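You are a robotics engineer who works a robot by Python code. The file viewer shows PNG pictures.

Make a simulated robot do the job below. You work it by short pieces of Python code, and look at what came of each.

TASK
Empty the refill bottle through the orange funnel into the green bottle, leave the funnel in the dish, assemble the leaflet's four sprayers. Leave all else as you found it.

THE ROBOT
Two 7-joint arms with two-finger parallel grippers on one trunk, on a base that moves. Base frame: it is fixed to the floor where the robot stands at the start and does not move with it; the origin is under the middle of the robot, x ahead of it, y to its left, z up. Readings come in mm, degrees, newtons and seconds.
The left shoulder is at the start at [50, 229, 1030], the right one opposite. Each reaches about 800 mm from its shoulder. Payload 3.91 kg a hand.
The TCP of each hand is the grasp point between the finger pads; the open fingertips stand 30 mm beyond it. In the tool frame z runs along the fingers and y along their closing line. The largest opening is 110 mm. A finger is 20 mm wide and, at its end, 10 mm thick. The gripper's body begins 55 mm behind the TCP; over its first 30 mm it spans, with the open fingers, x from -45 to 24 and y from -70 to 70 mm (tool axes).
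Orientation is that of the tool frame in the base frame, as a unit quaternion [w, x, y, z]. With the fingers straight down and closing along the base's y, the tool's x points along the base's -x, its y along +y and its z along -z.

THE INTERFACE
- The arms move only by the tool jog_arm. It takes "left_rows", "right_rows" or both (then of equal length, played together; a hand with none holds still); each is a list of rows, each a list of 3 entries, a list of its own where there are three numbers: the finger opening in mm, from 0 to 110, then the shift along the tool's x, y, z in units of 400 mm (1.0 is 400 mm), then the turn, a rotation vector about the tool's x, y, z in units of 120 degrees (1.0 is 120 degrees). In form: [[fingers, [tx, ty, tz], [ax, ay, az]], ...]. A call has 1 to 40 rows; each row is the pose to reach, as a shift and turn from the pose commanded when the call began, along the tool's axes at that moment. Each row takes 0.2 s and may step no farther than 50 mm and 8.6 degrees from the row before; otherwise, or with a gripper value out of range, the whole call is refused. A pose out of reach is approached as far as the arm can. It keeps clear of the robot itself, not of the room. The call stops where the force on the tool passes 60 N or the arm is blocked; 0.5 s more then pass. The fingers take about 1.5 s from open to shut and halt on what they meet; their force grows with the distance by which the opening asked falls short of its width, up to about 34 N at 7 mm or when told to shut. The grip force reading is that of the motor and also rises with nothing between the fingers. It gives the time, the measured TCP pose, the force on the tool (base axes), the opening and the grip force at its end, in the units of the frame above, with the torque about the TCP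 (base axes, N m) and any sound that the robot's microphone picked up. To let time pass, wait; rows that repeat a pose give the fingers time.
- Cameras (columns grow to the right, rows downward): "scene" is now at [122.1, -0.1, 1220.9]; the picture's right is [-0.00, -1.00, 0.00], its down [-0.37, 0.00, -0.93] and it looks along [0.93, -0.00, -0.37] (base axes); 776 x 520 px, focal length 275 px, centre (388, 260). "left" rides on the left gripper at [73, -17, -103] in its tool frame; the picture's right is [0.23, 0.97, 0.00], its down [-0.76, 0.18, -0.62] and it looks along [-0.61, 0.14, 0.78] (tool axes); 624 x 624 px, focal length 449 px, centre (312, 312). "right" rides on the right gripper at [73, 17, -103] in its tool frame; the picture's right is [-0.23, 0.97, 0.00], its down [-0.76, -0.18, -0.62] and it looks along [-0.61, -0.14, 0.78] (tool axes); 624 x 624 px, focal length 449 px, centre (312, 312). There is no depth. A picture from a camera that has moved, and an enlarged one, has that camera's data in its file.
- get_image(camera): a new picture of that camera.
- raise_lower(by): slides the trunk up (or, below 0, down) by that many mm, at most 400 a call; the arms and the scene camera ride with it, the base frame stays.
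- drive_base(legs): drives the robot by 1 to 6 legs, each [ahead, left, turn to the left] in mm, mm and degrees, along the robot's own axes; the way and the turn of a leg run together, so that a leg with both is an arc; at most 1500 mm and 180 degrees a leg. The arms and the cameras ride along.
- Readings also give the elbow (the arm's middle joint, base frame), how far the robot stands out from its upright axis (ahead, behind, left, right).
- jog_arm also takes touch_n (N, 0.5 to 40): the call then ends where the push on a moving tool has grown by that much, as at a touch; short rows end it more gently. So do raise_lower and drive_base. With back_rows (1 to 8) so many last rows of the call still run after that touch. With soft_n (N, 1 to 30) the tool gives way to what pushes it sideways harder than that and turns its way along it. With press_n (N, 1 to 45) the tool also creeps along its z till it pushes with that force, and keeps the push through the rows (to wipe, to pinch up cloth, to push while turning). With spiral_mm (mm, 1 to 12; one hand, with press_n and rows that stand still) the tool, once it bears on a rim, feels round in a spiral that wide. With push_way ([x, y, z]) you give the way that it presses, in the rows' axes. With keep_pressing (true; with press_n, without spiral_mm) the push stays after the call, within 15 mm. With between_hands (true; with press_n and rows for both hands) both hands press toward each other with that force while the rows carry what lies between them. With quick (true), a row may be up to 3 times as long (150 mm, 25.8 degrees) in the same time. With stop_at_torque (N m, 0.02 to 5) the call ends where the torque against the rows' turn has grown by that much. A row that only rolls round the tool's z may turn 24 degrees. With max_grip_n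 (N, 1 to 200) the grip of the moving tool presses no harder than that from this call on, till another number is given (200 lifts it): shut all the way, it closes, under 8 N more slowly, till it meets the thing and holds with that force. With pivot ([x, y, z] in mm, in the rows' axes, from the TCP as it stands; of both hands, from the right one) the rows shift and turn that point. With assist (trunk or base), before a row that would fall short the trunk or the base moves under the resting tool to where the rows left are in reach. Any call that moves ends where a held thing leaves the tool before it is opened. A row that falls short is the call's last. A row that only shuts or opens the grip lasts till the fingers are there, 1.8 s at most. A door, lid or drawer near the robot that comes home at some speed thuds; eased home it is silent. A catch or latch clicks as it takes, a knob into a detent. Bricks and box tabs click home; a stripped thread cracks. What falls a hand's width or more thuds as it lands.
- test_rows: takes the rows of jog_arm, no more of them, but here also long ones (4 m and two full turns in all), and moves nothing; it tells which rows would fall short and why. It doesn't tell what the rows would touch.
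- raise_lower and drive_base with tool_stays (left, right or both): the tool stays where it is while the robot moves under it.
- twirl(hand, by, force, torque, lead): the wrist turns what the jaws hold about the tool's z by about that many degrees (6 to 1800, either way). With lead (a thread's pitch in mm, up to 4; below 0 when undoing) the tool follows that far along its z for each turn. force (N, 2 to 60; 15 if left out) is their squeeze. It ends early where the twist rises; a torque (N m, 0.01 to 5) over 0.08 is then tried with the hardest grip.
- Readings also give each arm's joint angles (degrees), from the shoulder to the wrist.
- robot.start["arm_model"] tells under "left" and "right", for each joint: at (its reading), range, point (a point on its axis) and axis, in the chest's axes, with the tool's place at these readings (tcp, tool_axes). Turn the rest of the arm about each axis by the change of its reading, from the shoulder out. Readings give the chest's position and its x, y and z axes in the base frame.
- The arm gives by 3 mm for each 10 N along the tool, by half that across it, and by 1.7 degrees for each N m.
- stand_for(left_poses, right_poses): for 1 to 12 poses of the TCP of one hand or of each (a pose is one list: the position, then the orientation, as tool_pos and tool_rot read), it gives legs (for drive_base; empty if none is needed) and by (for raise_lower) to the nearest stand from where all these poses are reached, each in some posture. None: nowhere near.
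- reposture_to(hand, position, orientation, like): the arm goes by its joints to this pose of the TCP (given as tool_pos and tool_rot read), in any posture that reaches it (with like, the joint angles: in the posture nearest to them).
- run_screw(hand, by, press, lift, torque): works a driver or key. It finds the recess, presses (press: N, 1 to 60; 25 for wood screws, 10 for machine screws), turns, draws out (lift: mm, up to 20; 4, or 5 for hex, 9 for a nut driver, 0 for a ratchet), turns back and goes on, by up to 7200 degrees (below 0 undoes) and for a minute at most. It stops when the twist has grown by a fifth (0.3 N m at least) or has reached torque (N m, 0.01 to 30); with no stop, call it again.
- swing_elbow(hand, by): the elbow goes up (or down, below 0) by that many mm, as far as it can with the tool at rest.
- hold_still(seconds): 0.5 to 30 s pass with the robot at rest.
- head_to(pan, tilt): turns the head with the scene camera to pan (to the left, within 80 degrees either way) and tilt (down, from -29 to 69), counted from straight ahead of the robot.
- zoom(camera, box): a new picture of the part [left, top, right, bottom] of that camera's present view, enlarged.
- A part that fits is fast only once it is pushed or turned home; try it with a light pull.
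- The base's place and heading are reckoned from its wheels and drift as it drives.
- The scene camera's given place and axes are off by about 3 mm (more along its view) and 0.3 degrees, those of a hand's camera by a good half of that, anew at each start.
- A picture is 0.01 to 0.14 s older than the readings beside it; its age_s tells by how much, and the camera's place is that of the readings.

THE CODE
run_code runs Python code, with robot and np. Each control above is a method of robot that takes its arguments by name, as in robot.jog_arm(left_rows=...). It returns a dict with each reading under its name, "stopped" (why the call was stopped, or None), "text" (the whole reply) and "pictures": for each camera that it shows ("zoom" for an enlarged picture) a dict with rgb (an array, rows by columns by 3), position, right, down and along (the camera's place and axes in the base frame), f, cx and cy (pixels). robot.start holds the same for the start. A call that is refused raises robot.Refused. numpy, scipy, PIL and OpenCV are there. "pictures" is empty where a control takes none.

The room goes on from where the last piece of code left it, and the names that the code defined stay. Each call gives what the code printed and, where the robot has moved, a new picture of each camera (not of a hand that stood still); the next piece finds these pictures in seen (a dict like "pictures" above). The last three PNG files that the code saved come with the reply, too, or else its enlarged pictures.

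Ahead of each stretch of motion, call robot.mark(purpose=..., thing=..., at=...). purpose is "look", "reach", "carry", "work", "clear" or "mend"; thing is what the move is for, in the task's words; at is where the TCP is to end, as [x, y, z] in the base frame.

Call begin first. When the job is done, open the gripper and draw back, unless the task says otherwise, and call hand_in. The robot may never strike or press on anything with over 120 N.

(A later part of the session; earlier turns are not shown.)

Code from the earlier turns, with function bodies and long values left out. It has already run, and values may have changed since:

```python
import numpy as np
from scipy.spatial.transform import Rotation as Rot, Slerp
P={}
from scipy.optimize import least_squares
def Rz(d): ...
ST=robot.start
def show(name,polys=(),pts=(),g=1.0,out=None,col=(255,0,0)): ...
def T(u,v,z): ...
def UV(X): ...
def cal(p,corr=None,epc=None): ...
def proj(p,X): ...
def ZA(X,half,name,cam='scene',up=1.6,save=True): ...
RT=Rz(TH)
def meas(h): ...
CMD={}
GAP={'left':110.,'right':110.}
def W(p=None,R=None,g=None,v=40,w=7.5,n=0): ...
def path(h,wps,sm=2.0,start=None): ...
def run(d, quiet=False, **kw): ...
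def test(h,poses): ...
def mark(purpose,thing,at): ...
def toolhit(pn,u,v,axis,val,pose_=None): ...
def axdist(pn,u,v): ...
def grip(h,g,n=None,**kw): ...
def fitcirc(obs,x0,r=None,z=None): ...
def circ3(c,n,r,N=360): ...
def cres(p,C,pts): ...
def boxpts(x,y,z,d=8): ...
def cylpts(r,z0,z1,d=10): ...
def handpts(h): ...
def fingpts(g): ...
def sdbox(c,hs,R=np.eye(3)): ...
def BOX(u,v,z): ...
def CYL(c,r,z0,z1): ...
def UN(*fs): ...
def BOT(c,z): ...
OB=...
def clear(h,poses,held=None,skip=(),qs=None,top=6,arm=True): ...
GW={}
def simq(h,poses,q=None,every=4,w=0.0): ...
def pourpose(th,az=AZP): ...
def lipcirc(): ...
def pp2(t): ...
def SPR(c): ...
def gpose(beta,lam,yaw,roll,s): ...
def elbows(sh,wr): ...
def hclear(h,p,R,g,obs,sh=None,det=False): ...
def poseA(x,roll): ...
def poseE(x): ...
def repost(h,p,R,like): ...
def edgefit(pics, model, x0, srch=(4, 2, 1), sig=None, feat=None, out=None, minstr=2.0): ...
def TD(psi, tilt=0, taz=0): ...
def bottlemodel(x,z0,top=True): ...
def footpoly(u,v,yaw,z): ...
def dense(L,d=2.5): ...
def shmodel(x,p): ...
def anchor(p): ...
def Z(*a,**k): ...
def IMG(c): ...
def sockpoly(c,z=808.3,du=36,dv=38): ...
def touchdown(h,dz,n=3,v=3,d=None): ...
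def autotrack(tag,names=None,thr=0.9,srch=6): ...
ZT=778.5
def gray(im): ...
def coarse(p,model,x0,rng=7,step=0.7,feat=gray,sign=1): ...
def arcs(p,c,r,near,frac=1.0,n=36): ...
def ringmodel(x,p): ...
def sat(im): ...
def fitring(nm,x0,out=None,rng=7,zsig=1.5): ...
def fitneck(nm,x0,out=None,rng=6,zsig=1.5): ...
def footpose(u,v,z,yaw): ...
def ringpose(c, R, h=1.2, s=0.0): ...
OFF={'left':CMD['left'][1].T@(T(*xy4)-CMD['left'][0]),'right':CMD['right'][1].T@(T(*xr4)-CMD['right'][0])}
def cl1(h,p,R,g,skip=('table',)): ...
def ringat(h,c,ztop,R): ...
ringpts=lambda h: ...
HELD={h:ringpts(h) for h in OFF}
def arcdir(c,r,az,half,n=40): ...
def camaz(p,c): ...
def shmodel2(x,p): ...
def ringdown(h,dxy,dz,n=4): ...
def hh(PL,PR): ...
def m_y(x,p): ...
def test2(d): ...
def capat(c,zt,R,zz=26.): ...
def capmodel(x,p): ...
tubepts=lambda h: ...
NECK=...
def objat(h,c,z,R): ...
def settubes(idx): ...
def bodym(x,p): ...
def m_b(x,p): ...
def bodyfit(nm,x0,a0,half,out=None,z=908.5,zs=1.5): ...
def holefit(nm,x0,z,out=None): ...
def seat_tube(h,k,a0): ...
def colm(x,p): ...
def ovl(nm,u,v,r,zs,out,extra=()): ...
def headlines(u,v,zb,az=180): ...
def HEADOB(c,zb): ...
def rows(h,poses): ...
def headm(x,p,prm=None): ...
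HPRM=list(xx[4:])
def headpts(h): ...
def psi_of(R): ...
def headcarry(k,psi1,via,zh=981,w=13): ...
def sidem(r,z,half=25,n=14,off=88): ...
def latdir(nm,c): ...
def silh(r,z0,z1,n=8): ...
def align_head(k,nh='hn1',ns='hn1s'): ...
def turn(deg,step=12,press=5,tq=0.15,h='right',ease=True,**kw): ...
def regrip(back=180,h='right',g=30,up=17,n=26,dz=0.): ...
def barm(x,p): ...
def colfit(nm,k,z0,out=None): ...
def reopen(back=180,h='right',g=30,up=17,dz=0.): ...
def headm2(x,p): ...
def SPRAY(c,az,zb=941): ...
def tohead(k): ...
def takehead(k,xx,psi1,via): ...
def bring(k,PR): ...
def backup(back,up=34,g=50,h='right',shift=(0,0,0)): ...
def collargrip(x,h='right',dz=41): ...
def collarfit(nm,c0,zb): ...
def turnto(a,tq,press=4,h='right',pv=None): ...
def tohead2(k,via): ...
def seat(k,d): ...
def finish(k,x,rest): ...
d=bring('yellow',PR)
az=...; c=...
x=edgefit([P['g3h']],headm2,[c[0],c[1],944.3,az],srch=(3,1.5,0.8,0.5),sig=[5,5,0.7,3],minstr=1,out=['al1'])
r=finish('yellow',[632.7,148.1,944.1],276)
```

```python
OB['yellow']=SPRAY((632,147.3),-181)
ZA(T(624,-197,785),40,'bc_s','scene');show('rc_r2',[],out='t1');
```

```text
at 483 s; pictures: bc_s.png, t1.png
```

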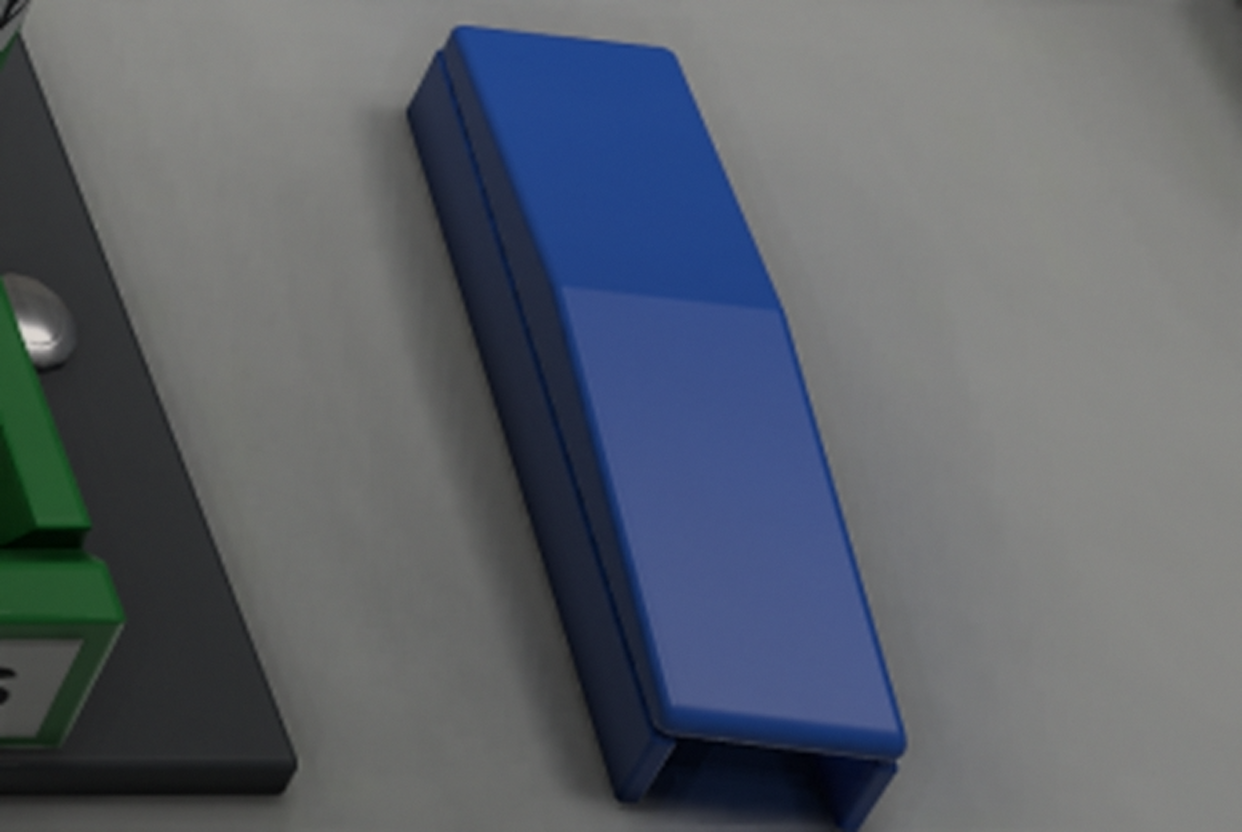

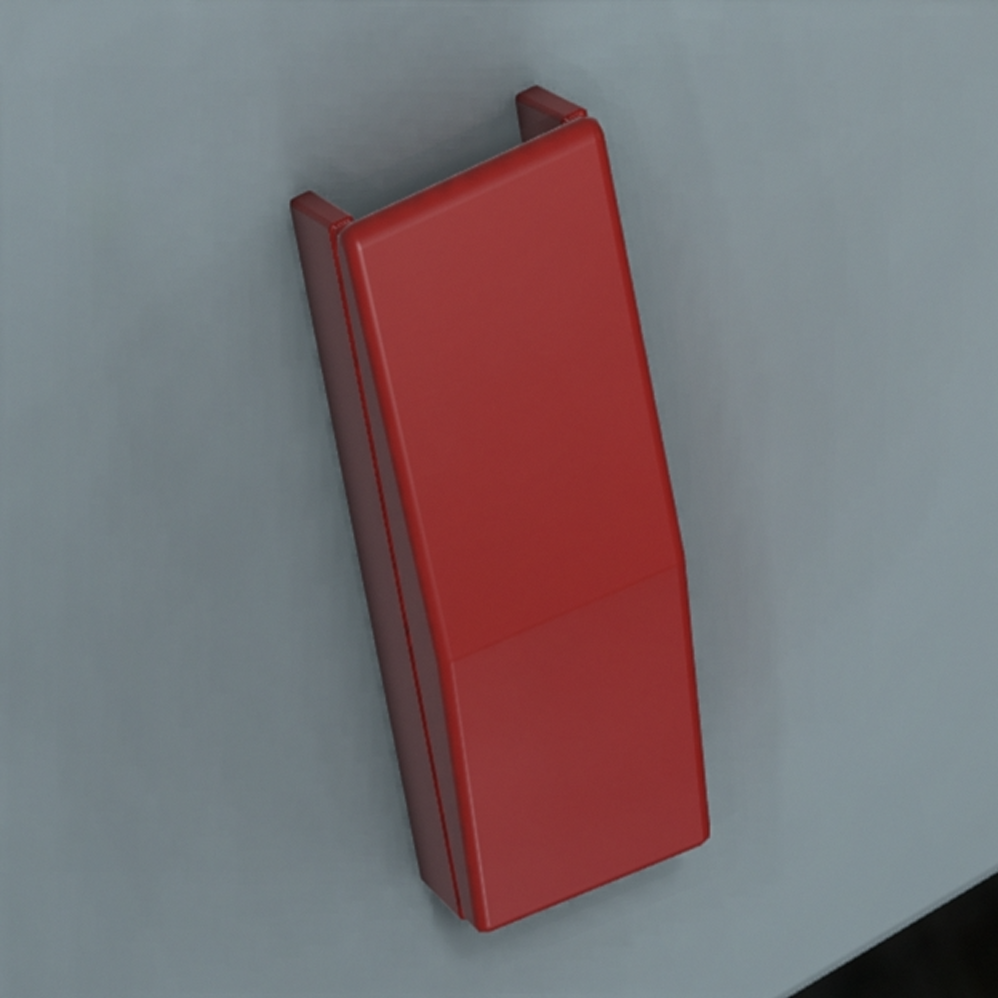

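```python
CP=[65,21.3,14,18,14,-7]
def covedges(c,A,p,prm=None,skipx=None,front=True):
    L,Wd,hf,hr,hb,xr=prm if prm is not None else CP;w=Wd/2;l=L/2
    prof=[(l,0),(l,hf),(xr,hr),(-l,hb),(-l,0)];cl=A.T@(cal(p)['position']-c);out=[]
    nr=[];n=len(prof)
    for i in range(n):
        a=np.array(prof[i]);b=np.array(prof[(i+1)%n]);t=b-a;nn=np.array([t[1],-t[0]]);nr.append(nn@(cl[[0,2]]-a)>0)
    def ln(a,b,m,f=0.06):
        a=np.array(a,float);b=np.array(b,float);return (a+(b-a)*np.linspace(f,1-f,m)[:,None])
    for s in (1,-1):
        vis=s*cl[1]>w
        for i in range(n):
            if nr[i]!=vis:
                a=prof[i];b=prof[(i+1)%n];top=i in (1,2);e=0.3 if top else 0.1
                m=max(4,int(np.hypot(a[0]-b[0],a[1]-b[1])/2.5))
                out.append(ln([a[0],s*(w-e),a[1]-(e if top else 0)],[b[0],s*(w-e),b[1]-(e if top else 0)],m,0.12 if i in (0,3) else 0.05))
    for i in range(n):
        if nr[i]!=nr[i-1] and i!=0:
            a=prof[i];e=0.3 if i in (1,3) else 0
            out.append(ln([a[0]-np.sign(a[0])*e,-w,a[1]-e],[a[0]-np.sign(a[0])*e,w,a[1]-e],8,0.12))
    if nr[0] and front: out.append(ln([l,-w,11.2],[l,w,11.2],7,0.16))
    return [o@A.T+c for o in out]
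def covm(x,p,prm=None):
    return covedges(T(x[0],x[1],x[2]),RT@Rz(x[3]),p,prm,front=False)
pk={'rc_r1':[((1,-1,0),470,136),((-1,-1,0),291,801),((-1,-1,'b'),336,888),((-1,1,'b'),560,896),((0,-1,'r'),427,636),((0,1,'r'),658,646),((1,1,'f'),766,212),((1,1,0),713,147)],
    'rc_r2':[((1,-1,0),290,200),((-1,-1,0),421,880),((-1,-1,'b'),478,933),((-1,1,'b'),711,841),((0,-1,'r'),446,662),((0,1,'r'),684,563),((1,1,'f'),603,122),((1,1,0),539,86)],
    'bc_s':[((1,-1,0),617,801),((-1,-1,0),407,112),((-1,-1,'b'),453,26),((-1,1,'b'),675,48),((0,-1,'r'),560,285),((0,1,'r'),783,310),((1,1,'f'),908,745)]}
def pt(x,prm,k,sg):
    L,Wd,hf,hr,hb,xr=prm;z={0:0,'b':hb,'r':hr,'f':hf}[k[2]];xx=xr if k[2]=='r' else k[0]*L/2
    return T(x[0],x[1],ZT)+RT@Rz(x[2])@[xx,sg*k[1]*Wd/2,z]
def rs(v):
    o=[]
    for i,(nm,sg) in enumerate((('rc_r1',-1),('rc_r2',-1),('bc_s',1))):
        for k,a,b in pk[nm]: o+=list(proj(P[nm],pt(v[6+3*i:9+3*i],v[:6],k,sg))-[a,b])
    return np.array(o)
s=least_squares(rs,CP+[523,372,-103,523,372,-103,624,-197,173]);print(s.x.round(2),np.abs(s.fun).max())
CP=list(s.x[:6]);v0=s.x
pics=[P['rc_r1'],P['rc_r2'],P['bc_s']]
mm=lambda x,p:(lambda i:covm([x[6+3*i],x[7+3*i],ZT,x[8+3*i]],p,x[:6]))([q is p for q in pics].index(True))
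xf=edgefit(pics,mm,v0,srch=(1.0,0.6),minstr=1,out=['t1','t2','t3'])
```

```text
[  64.92   20.94   15.33   20.78   16.36   -4.26  522.39  374.49 -102.14  524.08  374.29 -102.57  623.13 -198.92  172.91] 3.5176432730027045
Traceback (most recent call last):
  File "code168", line 40, in <module>
    xf=edgefit(pics,mm,v0,srch=(1.0,0.6),minstr=1,out=['t1','t2','t3'])
  File "code52", line 27, in edgefit
    s=least_squares(res,x,loss='cauchy',f_scale=max(0.12,sr/8));x=s.x
  File "code52", line 25, in res
    X=np.vstack([l[:-1]*0.5+l[1:]*0.5 for l in model(xx,p)]);o.append((((proj(p,X)-t)*n).sum(1)/sc)[ok])
                                                                         ~~~~~~~~~^~
ValueError: operands could not be broadcast together with shapes (888,2) (64,2)
at 483 s; pictures: none, as the robot has not moved
```

```python
def covtopo(c,A,p,prm=None):
    L,Wd,hf,hr,hb,xr=prm if prm is not None else CP;w=Wd/2;l=L/2
    prof=[(l,0),(l,hf),(xr,hr),(-l,hb),(-l,0)];cl=A.T@(cal(p)['position']-c);nr=[]
    for i in range(5):
        a=np.array(prof[i]);t=np.array(prof[(i+1)%5])-a;nr.append(np.array([t[1],-t[0]])@(cl[[0,2]]-a)>0)
    return nr,{s:s*cl[1]>w for s in (1,-1)}
def covedges(c,A,topo,prm=None,front=False):
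    L,Wd,hf,hr,hb,xr=prm if prm is not None else CP;w=Wd/2;l=L/2
    prof=[(l,0),(l,hf),(xr,hr),(-l,hb),(-l,0)];out=[];nr,vs=topo;n=5
    ln=lambda a,b,m,f: np.array(a,float)+(np.array(b,float)-a)*np.linspace(f,1-f,m)[:,None]
    for s in (1,-1):
        for i in range(n):
            if nr[i]!=vs[s] and not (i==4 and not vs[s]):
                a=prof[i];b=prof[(i+1)%n];top=i in (1,2);e=0.3 if top else 0.1
                out.append(ln([a[0],s*(w-e),a[1]-(e if top else 0)],[b[0],s*(w-e),b[1]-(e if top else 0)],[4,14,10,4,24][i],0.12 if i in (0,3) else 0.05))
    for i in range(1,n):
        if nr[i]!=nr[i-1]:
            a=prof[i];e=0.3 if i in (1,3) else 0
            out.append(ln([a[0]-np.sign(a[0])*e,-w,a[1]-e],[a[0]-np.sign(a[0])*e,w,a[1]-e],9,0.12))
    if nr[0] and front: out.append(ln([l,-w,HW],[l,w,HW],8,0.16))
    return [o@A.T+c for o in out]
HW=12.
cA=lambda x:(T(x[0],x[1],x[2]),RT@Rz(x[3]))
TP=[covtopo(*cA([v0[6+3*i],v0[7+3*i],ZT,v0[8+3*i]]),pics[i]) for i in range(3)]
def mm(x,p):
    i=[q is p for q in pics].index(True);return covedges(*cA([x[6+3*i],x[7+3*i],ZT,x[8+3*i]]),TP[i],x[:6])
xf=edgefit(pics,mm,v0,srch=(1.0,0.6),minstr=1,sig=[1,1,1,1,1,1]+[5]*9,out=['t1','t2','t3'])
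```

```text
fit [  65.18   21.48   15.87   20.77   17.02   -3.77  522.48  374.54 -102.28  524.12  374.37 -102.36  623.1  -198.87  172.94] n 177 inl 0.98
at 483 s; pictures: t1.png, t2.png, t3.png
```

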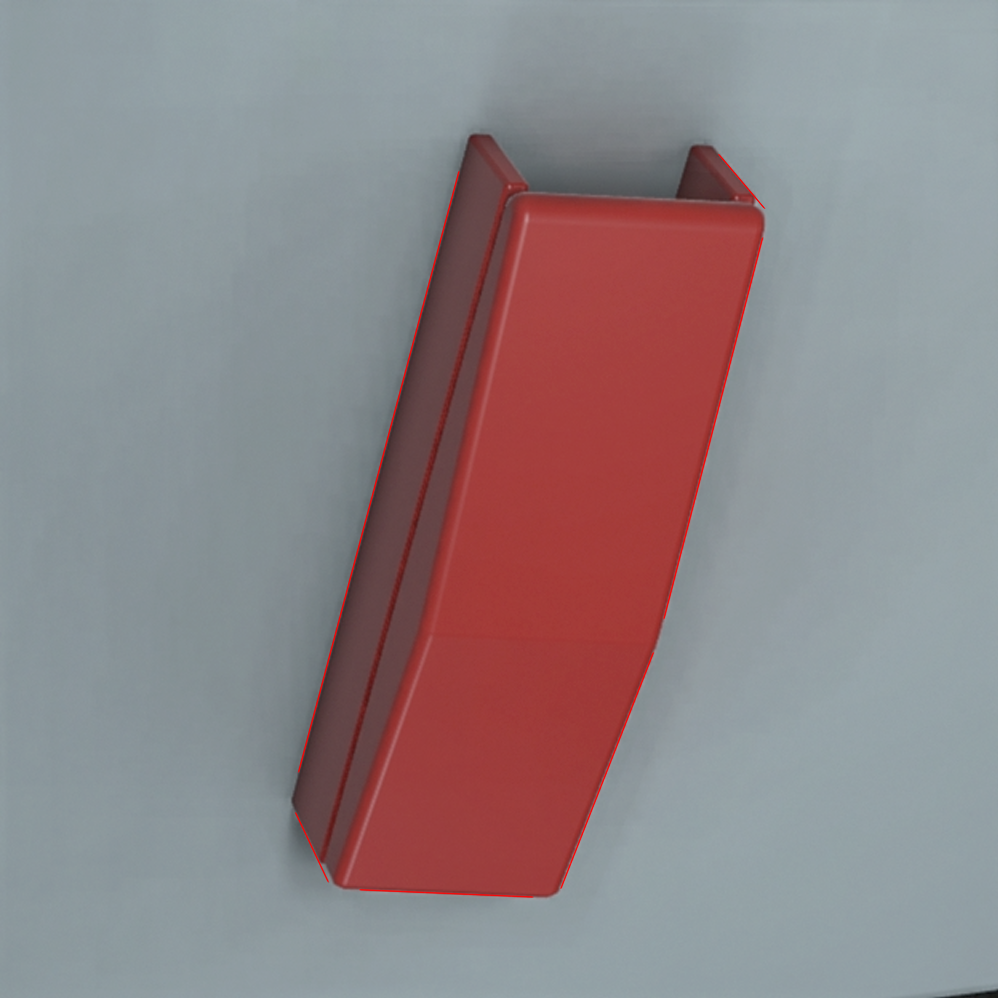

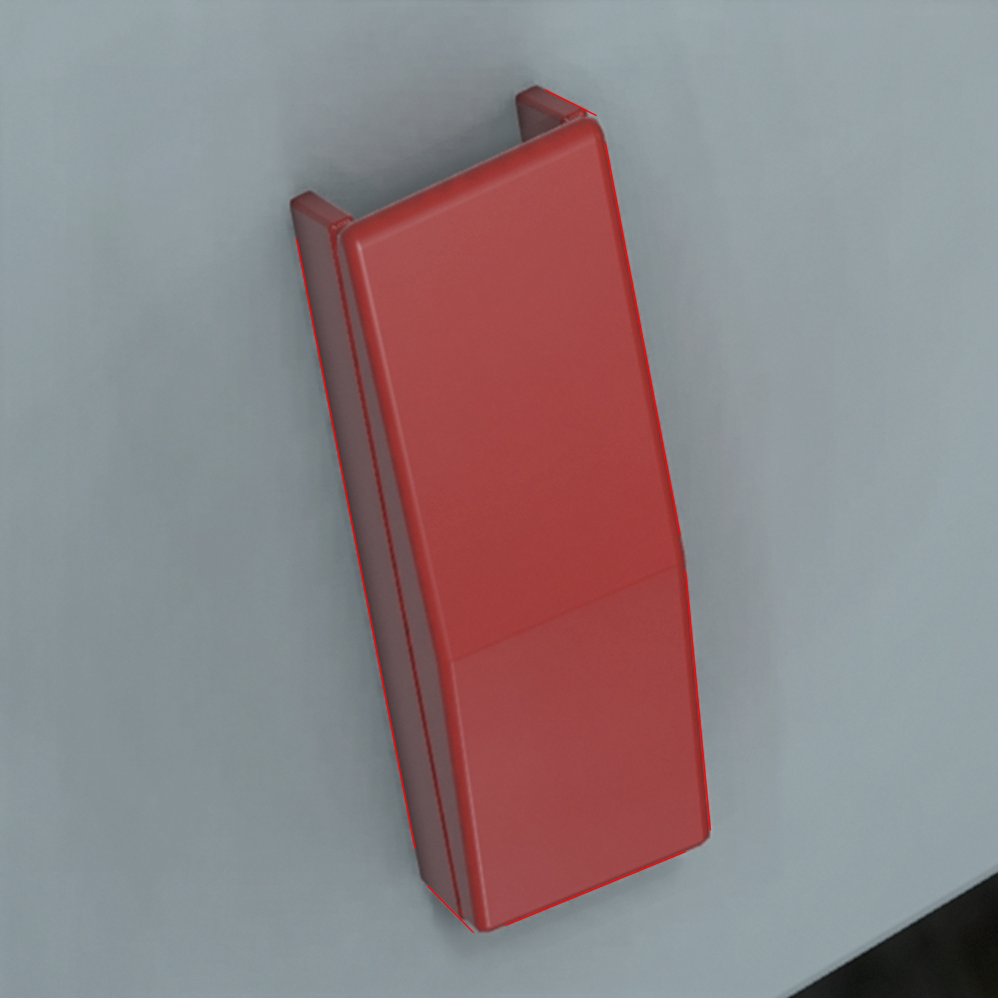

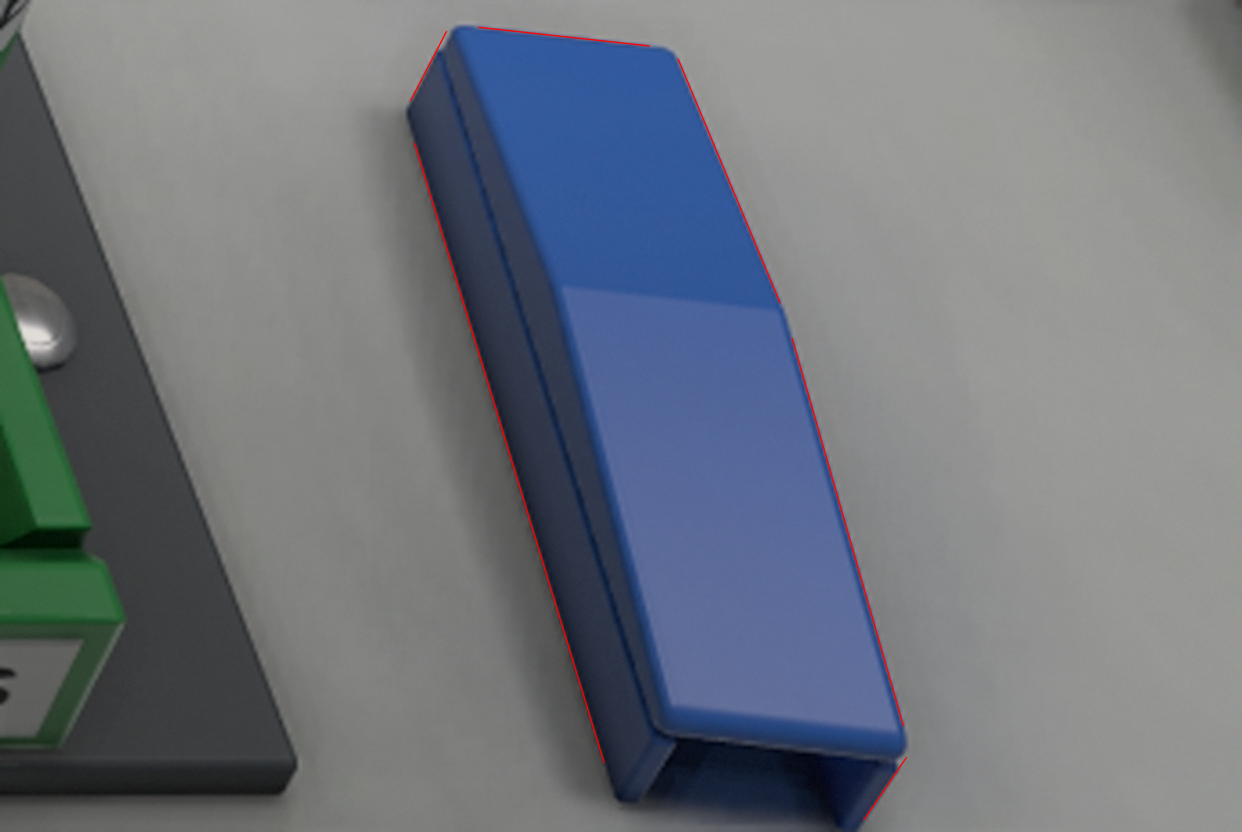

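```python
CP=[65.2,21.4,15.9,20.8,17.0,-3.8]
COV={'blue':[623.1,-198.9,172.9],'red':[523.3,374.4,-102.3]}
pr,Rr=CMD['right'];GAP['right']=48;cb=COV['blue']
PR=path('right',[W(pr+[0,0,12],v=12),W(pr+[0,0,82],v=30),W(T(625,-170,1068),R=TD(cb[2]-180),v=46),W(T(622,-204,1010),v=40),W(T(cb[0]-1,cb[1],852),g=38,v=34)],sm=2.5)
print(len(PR));clear('right',PR[5:]);test('right',PR)
ok=all(np.linalg.norm((p_-PR[0][0])[:2])<4 or p_[2]>1040 for p_,R_,g_ in PR[:7]);print(ok,list(OB))
```

```text
20
clear: [(20, 'hand-green', 14), (36, 'fing-red', 1), (37, 'fing-yellow', 0), (38, 'fing-green', 6), (39, 'fing-holder', 14), (43, 'fing-table', 14)] q end [  50.   61.  -70.  103. -112.   79.   48.]
test: every row is in reach
True ['table', 'wall', 'holder', 'rack', 'leaflet', 'leaffoot', 'green', 'blue', 'red', 'yellow', 'refill', 'funnel', 'dish', 'ycov', 'rcov']
at 485 s; pictures: scene
```

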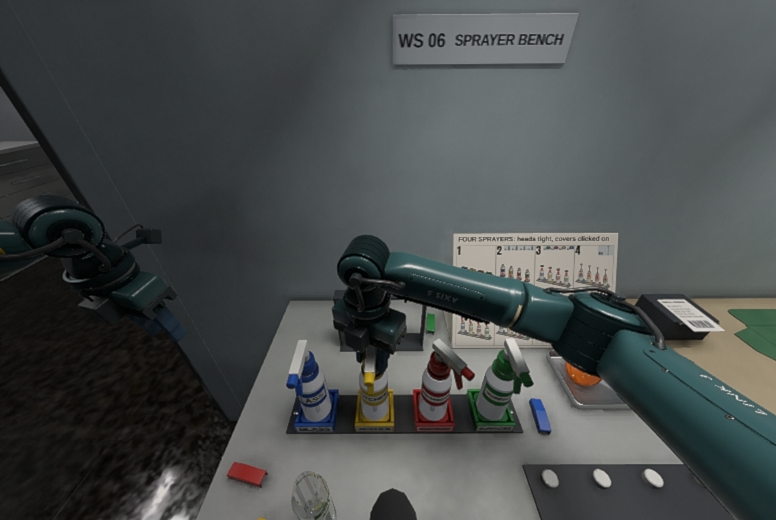

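```python
def covfit(nms,x0,srch=(2.5,1.2,0.6),sig=(5,5,0.7,5),out=None,front=False):
    ps=[P[n] for n in nms];tp=[covtopo(*cA(x0),p) for p in ps]
    m=lambda x,p:covedges(*cA(x),tp[[q is p for q in ps].index(True)],front=front)
    return edgefit(ps,m,x0,srch=srch,sig=list(sig),minstr=1,out=out)
mark('clear','yellow head',CMD['right'][0]+[0,0,80])
grip('right',48)
mark('reach','blue cover',T(cb[0],cb[1],810.5))
r=run({'right':PR})
ZA(T(cb[0],cb[1],788),50,'cv1','right')
xc=covfit(['cv1'],[cb[0],cb[1],ZT,cb[2]],out=['al1'])
print(cl1('right',T(xc[0],xc[1],810.5),TD(xc[3]-180),34))
```

```text
right world [632.2 146.6 982. ] err [ 0.1  0.  -0. ] ang 0.2
t 485.5 stopped None ["right joints allow a turn about the tool's z of: [70.0, -280.0]"] chest [191.1, 137.4, 1211.6]
  right uvz [630.7 146.1 982.3] F [0.4 0.3 0.3] M [-0.   -0.04 -0.01] gap 47.6 grip 0.0 q [72, 8, -76, 90, -108, 102, 107] elb [ 551. -137. 1119.]
right world [ 621.  -198.1  851.2] err [-1.1  0.8 -0.8] ang 0.3
t 490.0 stopped None ["right joints allow a turn about the tool's z of: [120.0, -220.0]"] chest [191.7, 135.1, 1212.2]
  right uvz [ 619.9 -198.   851. ] F [ 0.1 -0.1  0. ] M [ 0.01 -0.03  0.02] gap 38.3 grip 0.0 q [64, 62, -89, 103, -107, 72, 51] elb [ 402. -381. 1143.]
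fit [ 621.46 -198.55  778.29  173.31] n 66 inl 0.94
[(20, 'green'), (34, 'holder')]
at 490 s; pictures: scene, right, cv1.png, al1.png
```

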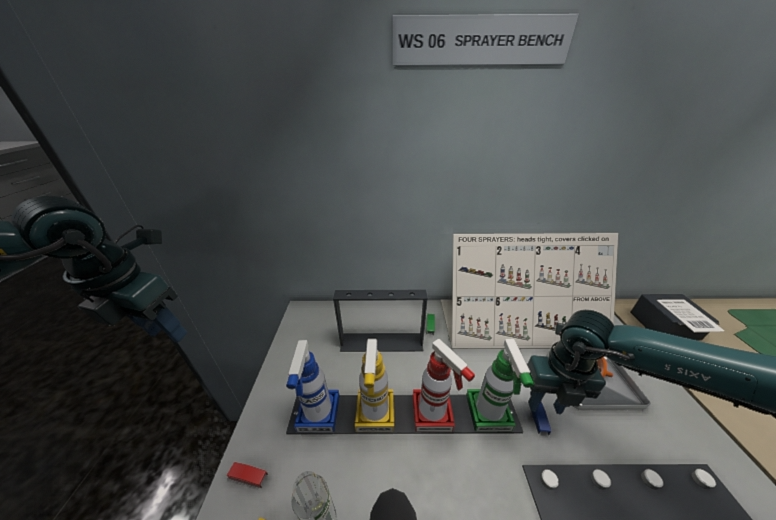

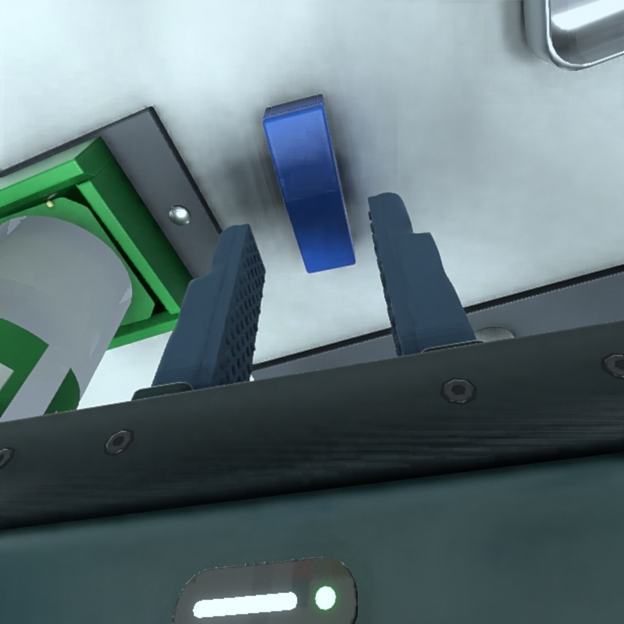

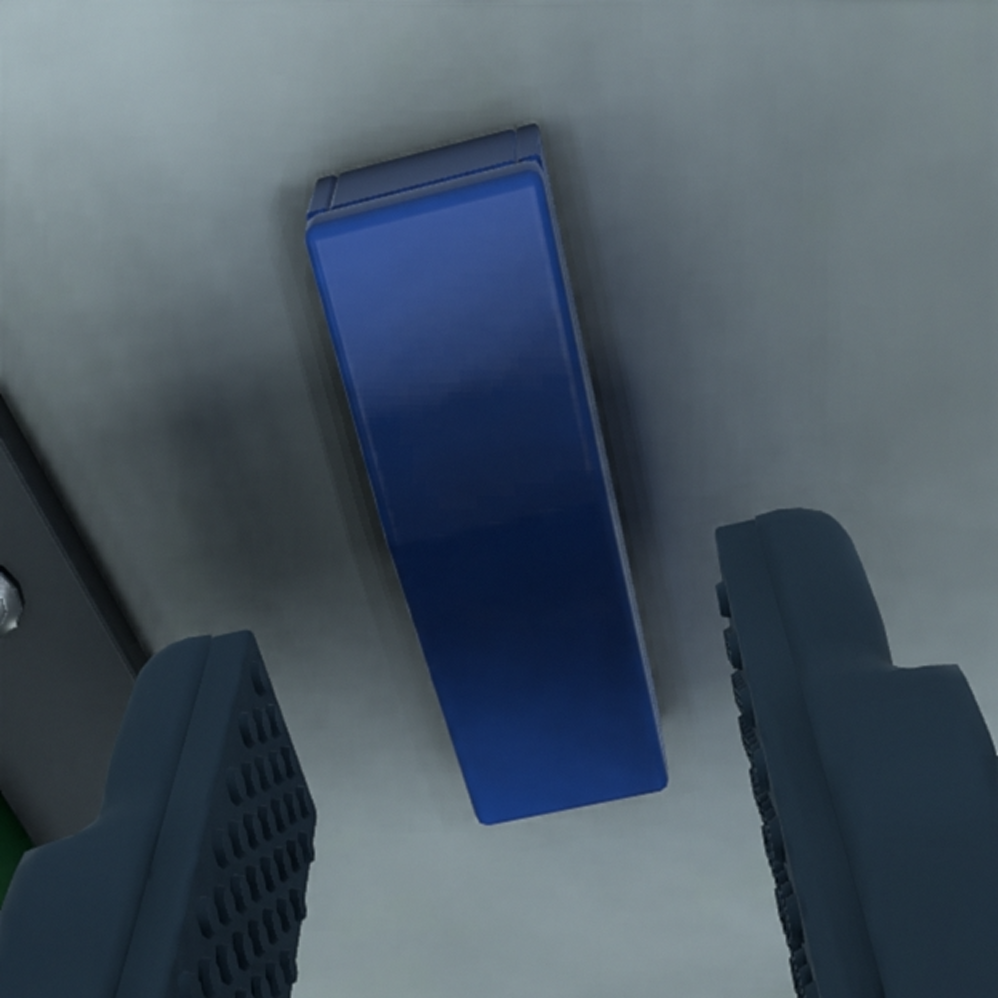

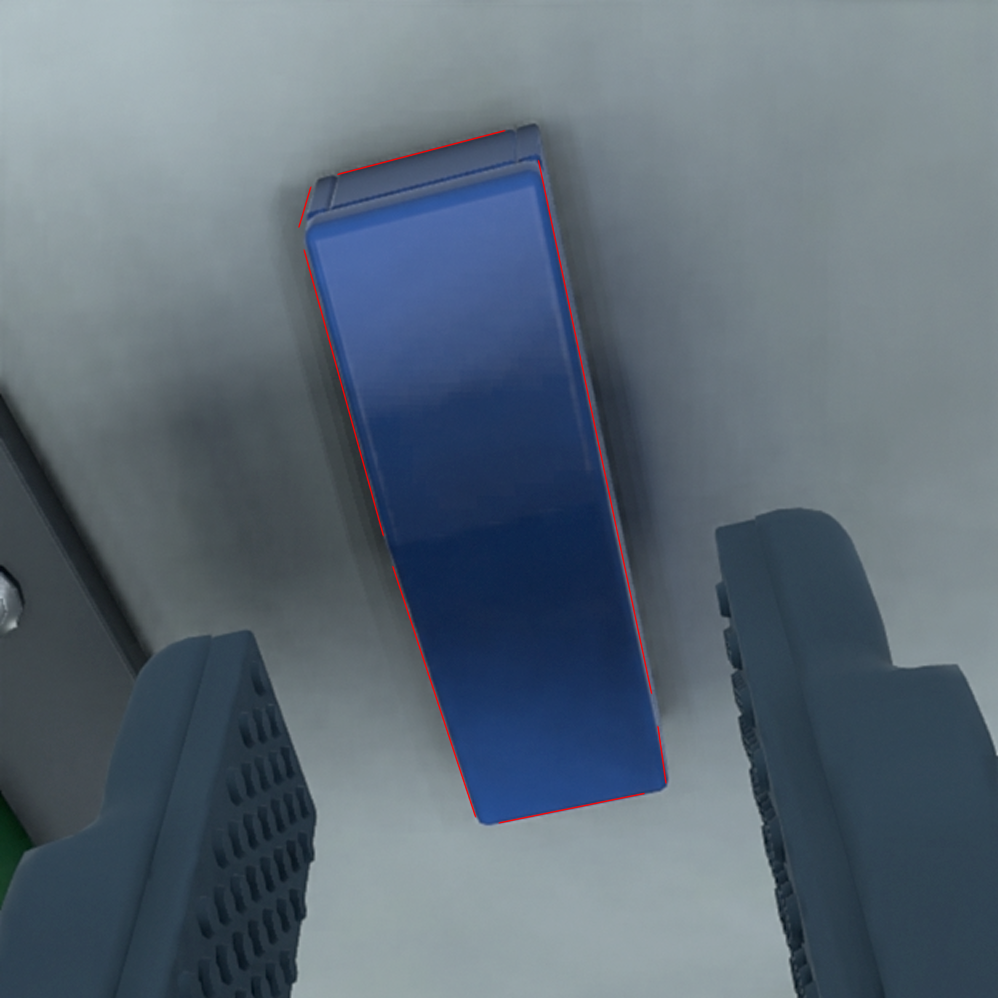

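```python
CH={}
def covpts(h):
    o,A=CH[h];g=np.array([[a,b,c] for a in np.linspace(-32.6,32.6,12) for b in (-10.7,0,10.7) for c in (0,10,19)]);return g@A.T+o
def takecover(h,k,xc,psi,s=0):
    pr,Rr=CMD[h];tg=T(xc[0],xc[1],ZT+32.5)+RT@Rz(xc[3])@[s,0,0]
    mark('reach',k+' cover',tg)
    r=run({h:path(h,[W(np.r_[tg[:2],pr[2]-14],R=TD(psi),v=5),W(tg,v=5,g=33)],sm=1.5)},touch_n=3)
    if r['stopped']: return None
    grip(h,0,200)
    ZA(T(xc[0],xc[1],790),50,'cv2',h)
    p,R=meas(h);c=UV(p)
    x0=np.array([xc[0],xc[1],ZT,xc[3]]);lat=Rz(xc[3])[:2,1];x0[:2]+=lat*(lat@(c[:2]-x0[:2]))
    x=covfit(['cv2'],x0,srch=(1.5,0.8,0.5),sig=(5,5,0.5,3),out=['al1'])
    c,A=cA(x);CH[h]=(R.T@(c-p),R.T@A);print('in hand',CH[h][0].round(2),Rot.from_matrix(CH[h][1]).as_euler('zyx',degrees=True).round(2))
    HELD[h]=covpts(h);GW[h]=21;return x
x=takecover('right','blue',xc,xc[3]-180)
```

```text
right world [ 621.  -198.6  810.6] err [-0.5 -0.  -0.4] ang 0.4
t 492.8 stopped None ["right joints allow a turn about the tool's z of: [120.0, -220.0]"] chest [191.7, 135.1, 1212.2]
  right uvz [ 621.2 -198.9  810.4] F [-0.1 -1.  -0.3] M [-0.04  0.    0.  ] gap 33.5 grip 0.0 q [60, 59, -90, 98, -110, 67, 50] elb [ 408. -371. 1125.]
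right world [ 620.9 -198.5  810.7] err [-0.4  0.1 -0.2] ang 0.2
t 493.6 stopped None ["right joints allow a turn about the tool's z of: [120.0, -220.0]"] chest [191.7, 135.1, 1212.2]
  right uvz [ 621.2 -198.8  810.4] F [0.  0.2 0. ] M [0.   0.01 0.01] gap 20.7 grip 34.3 q [60, 59, -90, 98, -110, 67, 50] elb [ 408. -371. 1125.]
fit [ 620.57 -198.19  777.51  173.04] n 54 inl 0.96
in hand [-0.27 -0.29 33.19] [ 180.     -0.23 -180.  ]
at 495 s; pictures: scene, right, cv2.png, al1.png
```

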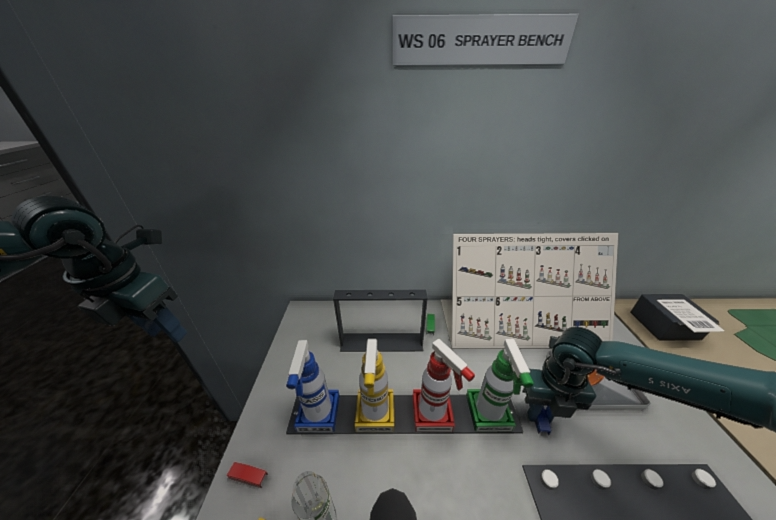

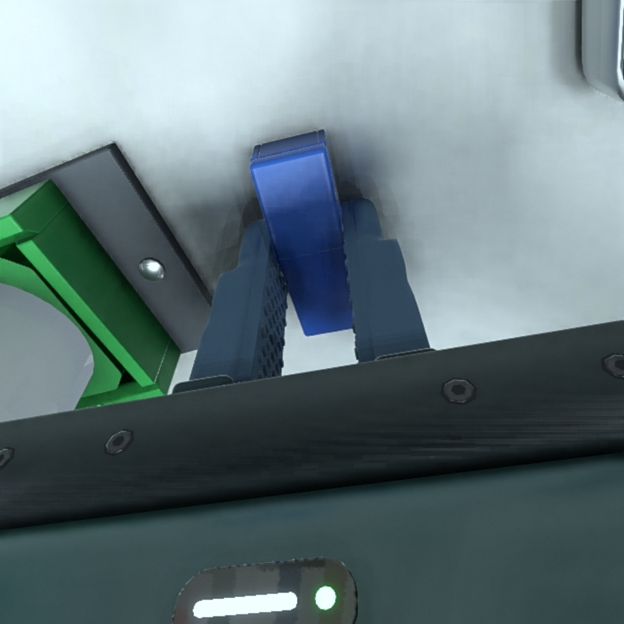

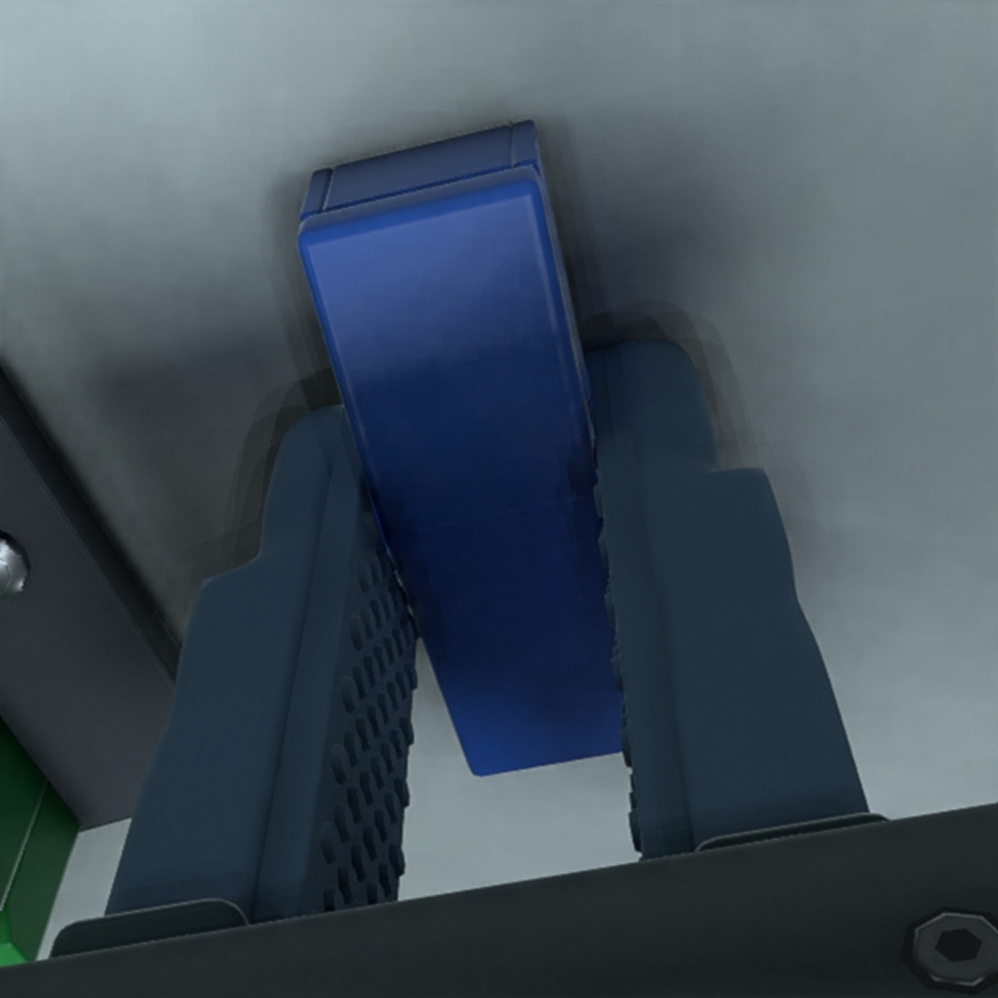

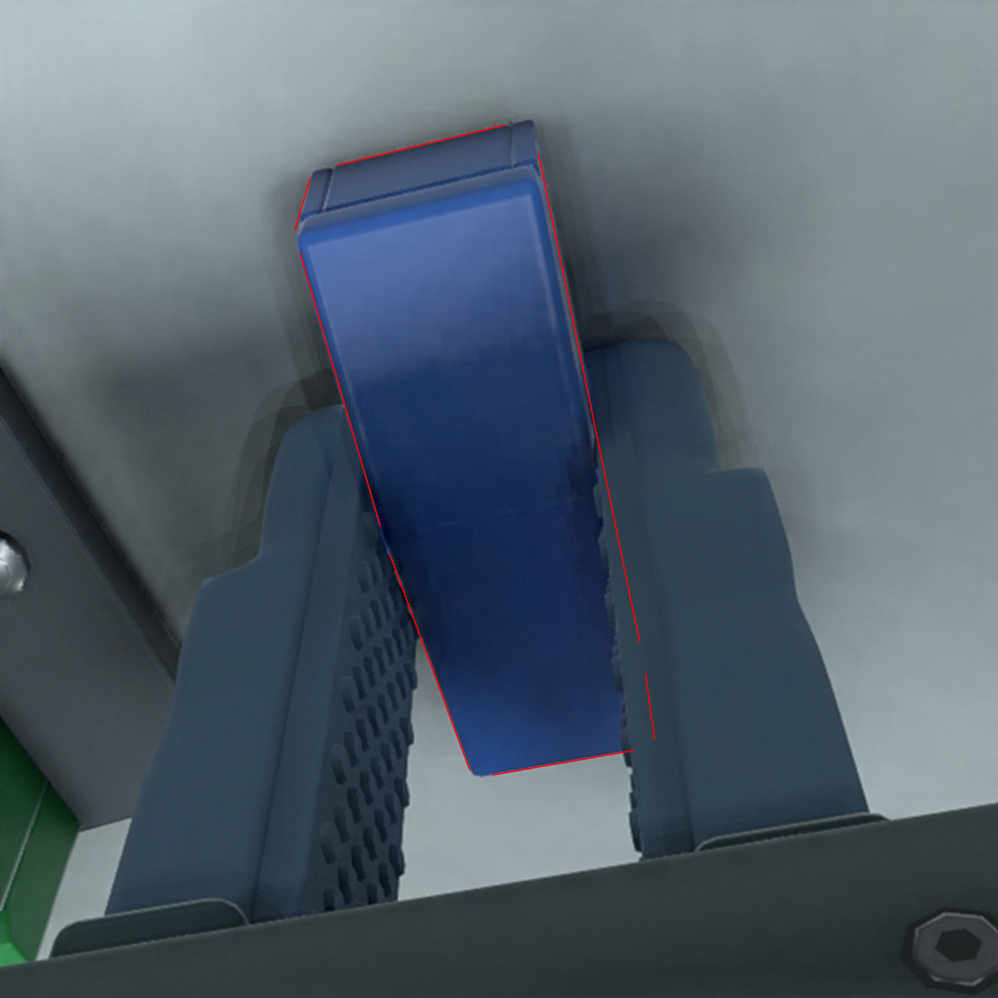

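```python
print(HPRM)
def occl(cam,X,boxes):
    # boxes: list of (c,A,lo,hi) in world; True where the segment cam->X meets a box
    o=np.zeros(len(X),bool)
    for c,A,lo,hi in boxes:
        a=A.T@(cam-c);b=(X-c)@A;dv=b-a;dv[np.abs(dv)<1e-9]=1e-9
        t1=(np.array(lo)-a)/dv;t2=(np.array(hi)-a)/dv;tn=np.minimum(t1,t2).max(1);tf=np.maximum(t1,t2).min(1)
        o|=(tn<tf)&(tn<0.999)&(tf>0)
    return o
def handboxes(h,cover=True,m=0.7):
    p,R=meas(h);g=ST[h+'_finger_gap']/2
    B=[(p,R,(-11,g-m,-55),(11,g+11,31)),(p,R,(-11,-g-11,-55),(11,-g+m,31)),(p,R,(-13,g,-55),(13,g+20,14)),(p,R,(-13,-g-20,-55),(13,-g,14)),(p,R,(-46,-62,-101),(24,62,-53))]
    if cover and h in CH and HELD.get(h) is not None: o,A=CH[h];B.append((p+R@o,R@A,(-32.6-m,-10.7-m,-m),(32.6+m,10.7+m,19)))
    return B
def headlocal(x0,p,boxes=()):
    # polylines in the head's own frame, as seen from p; occluded parts dropped
    c,A=cA(x0);cam=cal(p)['position'];cl=A.T@(cam-c);w,zt,fr,bk,zc=HPRM;z0=zt-14;e=0.3;L=[]
    ln=lambda a,b,n: np.array(a,float)+(np.array(b,float)-a)*np.linspace(0,1,n)[:,None]
    for s in (1,-1):
        z=z0+e if s*cl[1]>w+6 else zt-e
        L.append(ln([-bk+1.5,s*(w-0.1),z],[fr-2,s*(w-0.1),z],32))
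    L.append(ln([-bk+0.1,-6,z0+e],[-bk+0.1,6,z0+e],9) if cl[0]<-bk else ln([-bk+e,-6,zt-e],[-bk+e,6,zt-e],9))
    if cl[0]<fr: L.append(ln([fr-e,-5,zt-e],[fr-e,5,zt-e],7))
    az=np.arctan2(cl[1],cl[0]);t=az+np.radians(np.linspace(-65,65,30));L.append(np.c_[17.8*np.cos(t),17.8*np.sin(t),0*t])
    hb=[(c,A,(-bk+.6,-w+.6,z0+.6),(66,w-.6,zt-.6)),(c,A,(29,-7,-1),(52,7,z0))]
    out=[]
    for i,l in enumerate(L):
        ok=~occl(cam,l@A.T+c,list(boxes)+(hb if i==len(L)-1 else []));idx=np.where(ok)[0]
        for seg in np.split(idx,np.where(np.diff(idx)>1)[0]+1):
            if len(seg)>=3: out.append(l[seg])
    return out
def localfit(nm,loc,x0,srch=(2.5,1.2,0.6),sig=(5,5,0.5,3),out=None,minstr=0.7):
    m=lambda x,p:[l@cA(x)[1].T+cA(x)[0] for l in loc]
    return edgefit([P[nm]],m,x0,srch=srch,sig=list(sig),minstr=minstr,out=[out] if out else None)
def headfit(nm,x0,boxes=(),**k): return localfit(nm,headlocal(x0,P[nm],boxes),x0,**k)
HD={}
for k,x0 in (('blue',[634,266.5,941.3,180]),('yellow',[632,147.3,941.3,179]),('red',[631,24.5,941.3,216]),('green',[632.5,-92.5,941.3,181])):
    c,A=cA(x0);ZA(c+A@[22,0,35],52,'hs_'+k,'scene',save=False)
    HD[k]=headfit('hs_'+k,x0,out='h_'+k if k!='green' else None)
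```

```text
[np.float64(7.93963589120353), np.float64(57.30641064788125), np.float64(49.676774368133096), np.float64(16.057622403607816), np.float64(25.826180423961485)]
fit [633.81 266.6  940.51 181.48] n 89 inl 0.83
fit [628.81 145.33 947.78 178.95] n 81 inl 0.94
fit [628.82  26.49 946.21 215.01] n 91 inl 0.88
fit [630.39 -92.32 945.07 180.43] n 90 inl 0.90
at 503 s; pictures: h_blue.png, h_yellow.png, h_red.png
```

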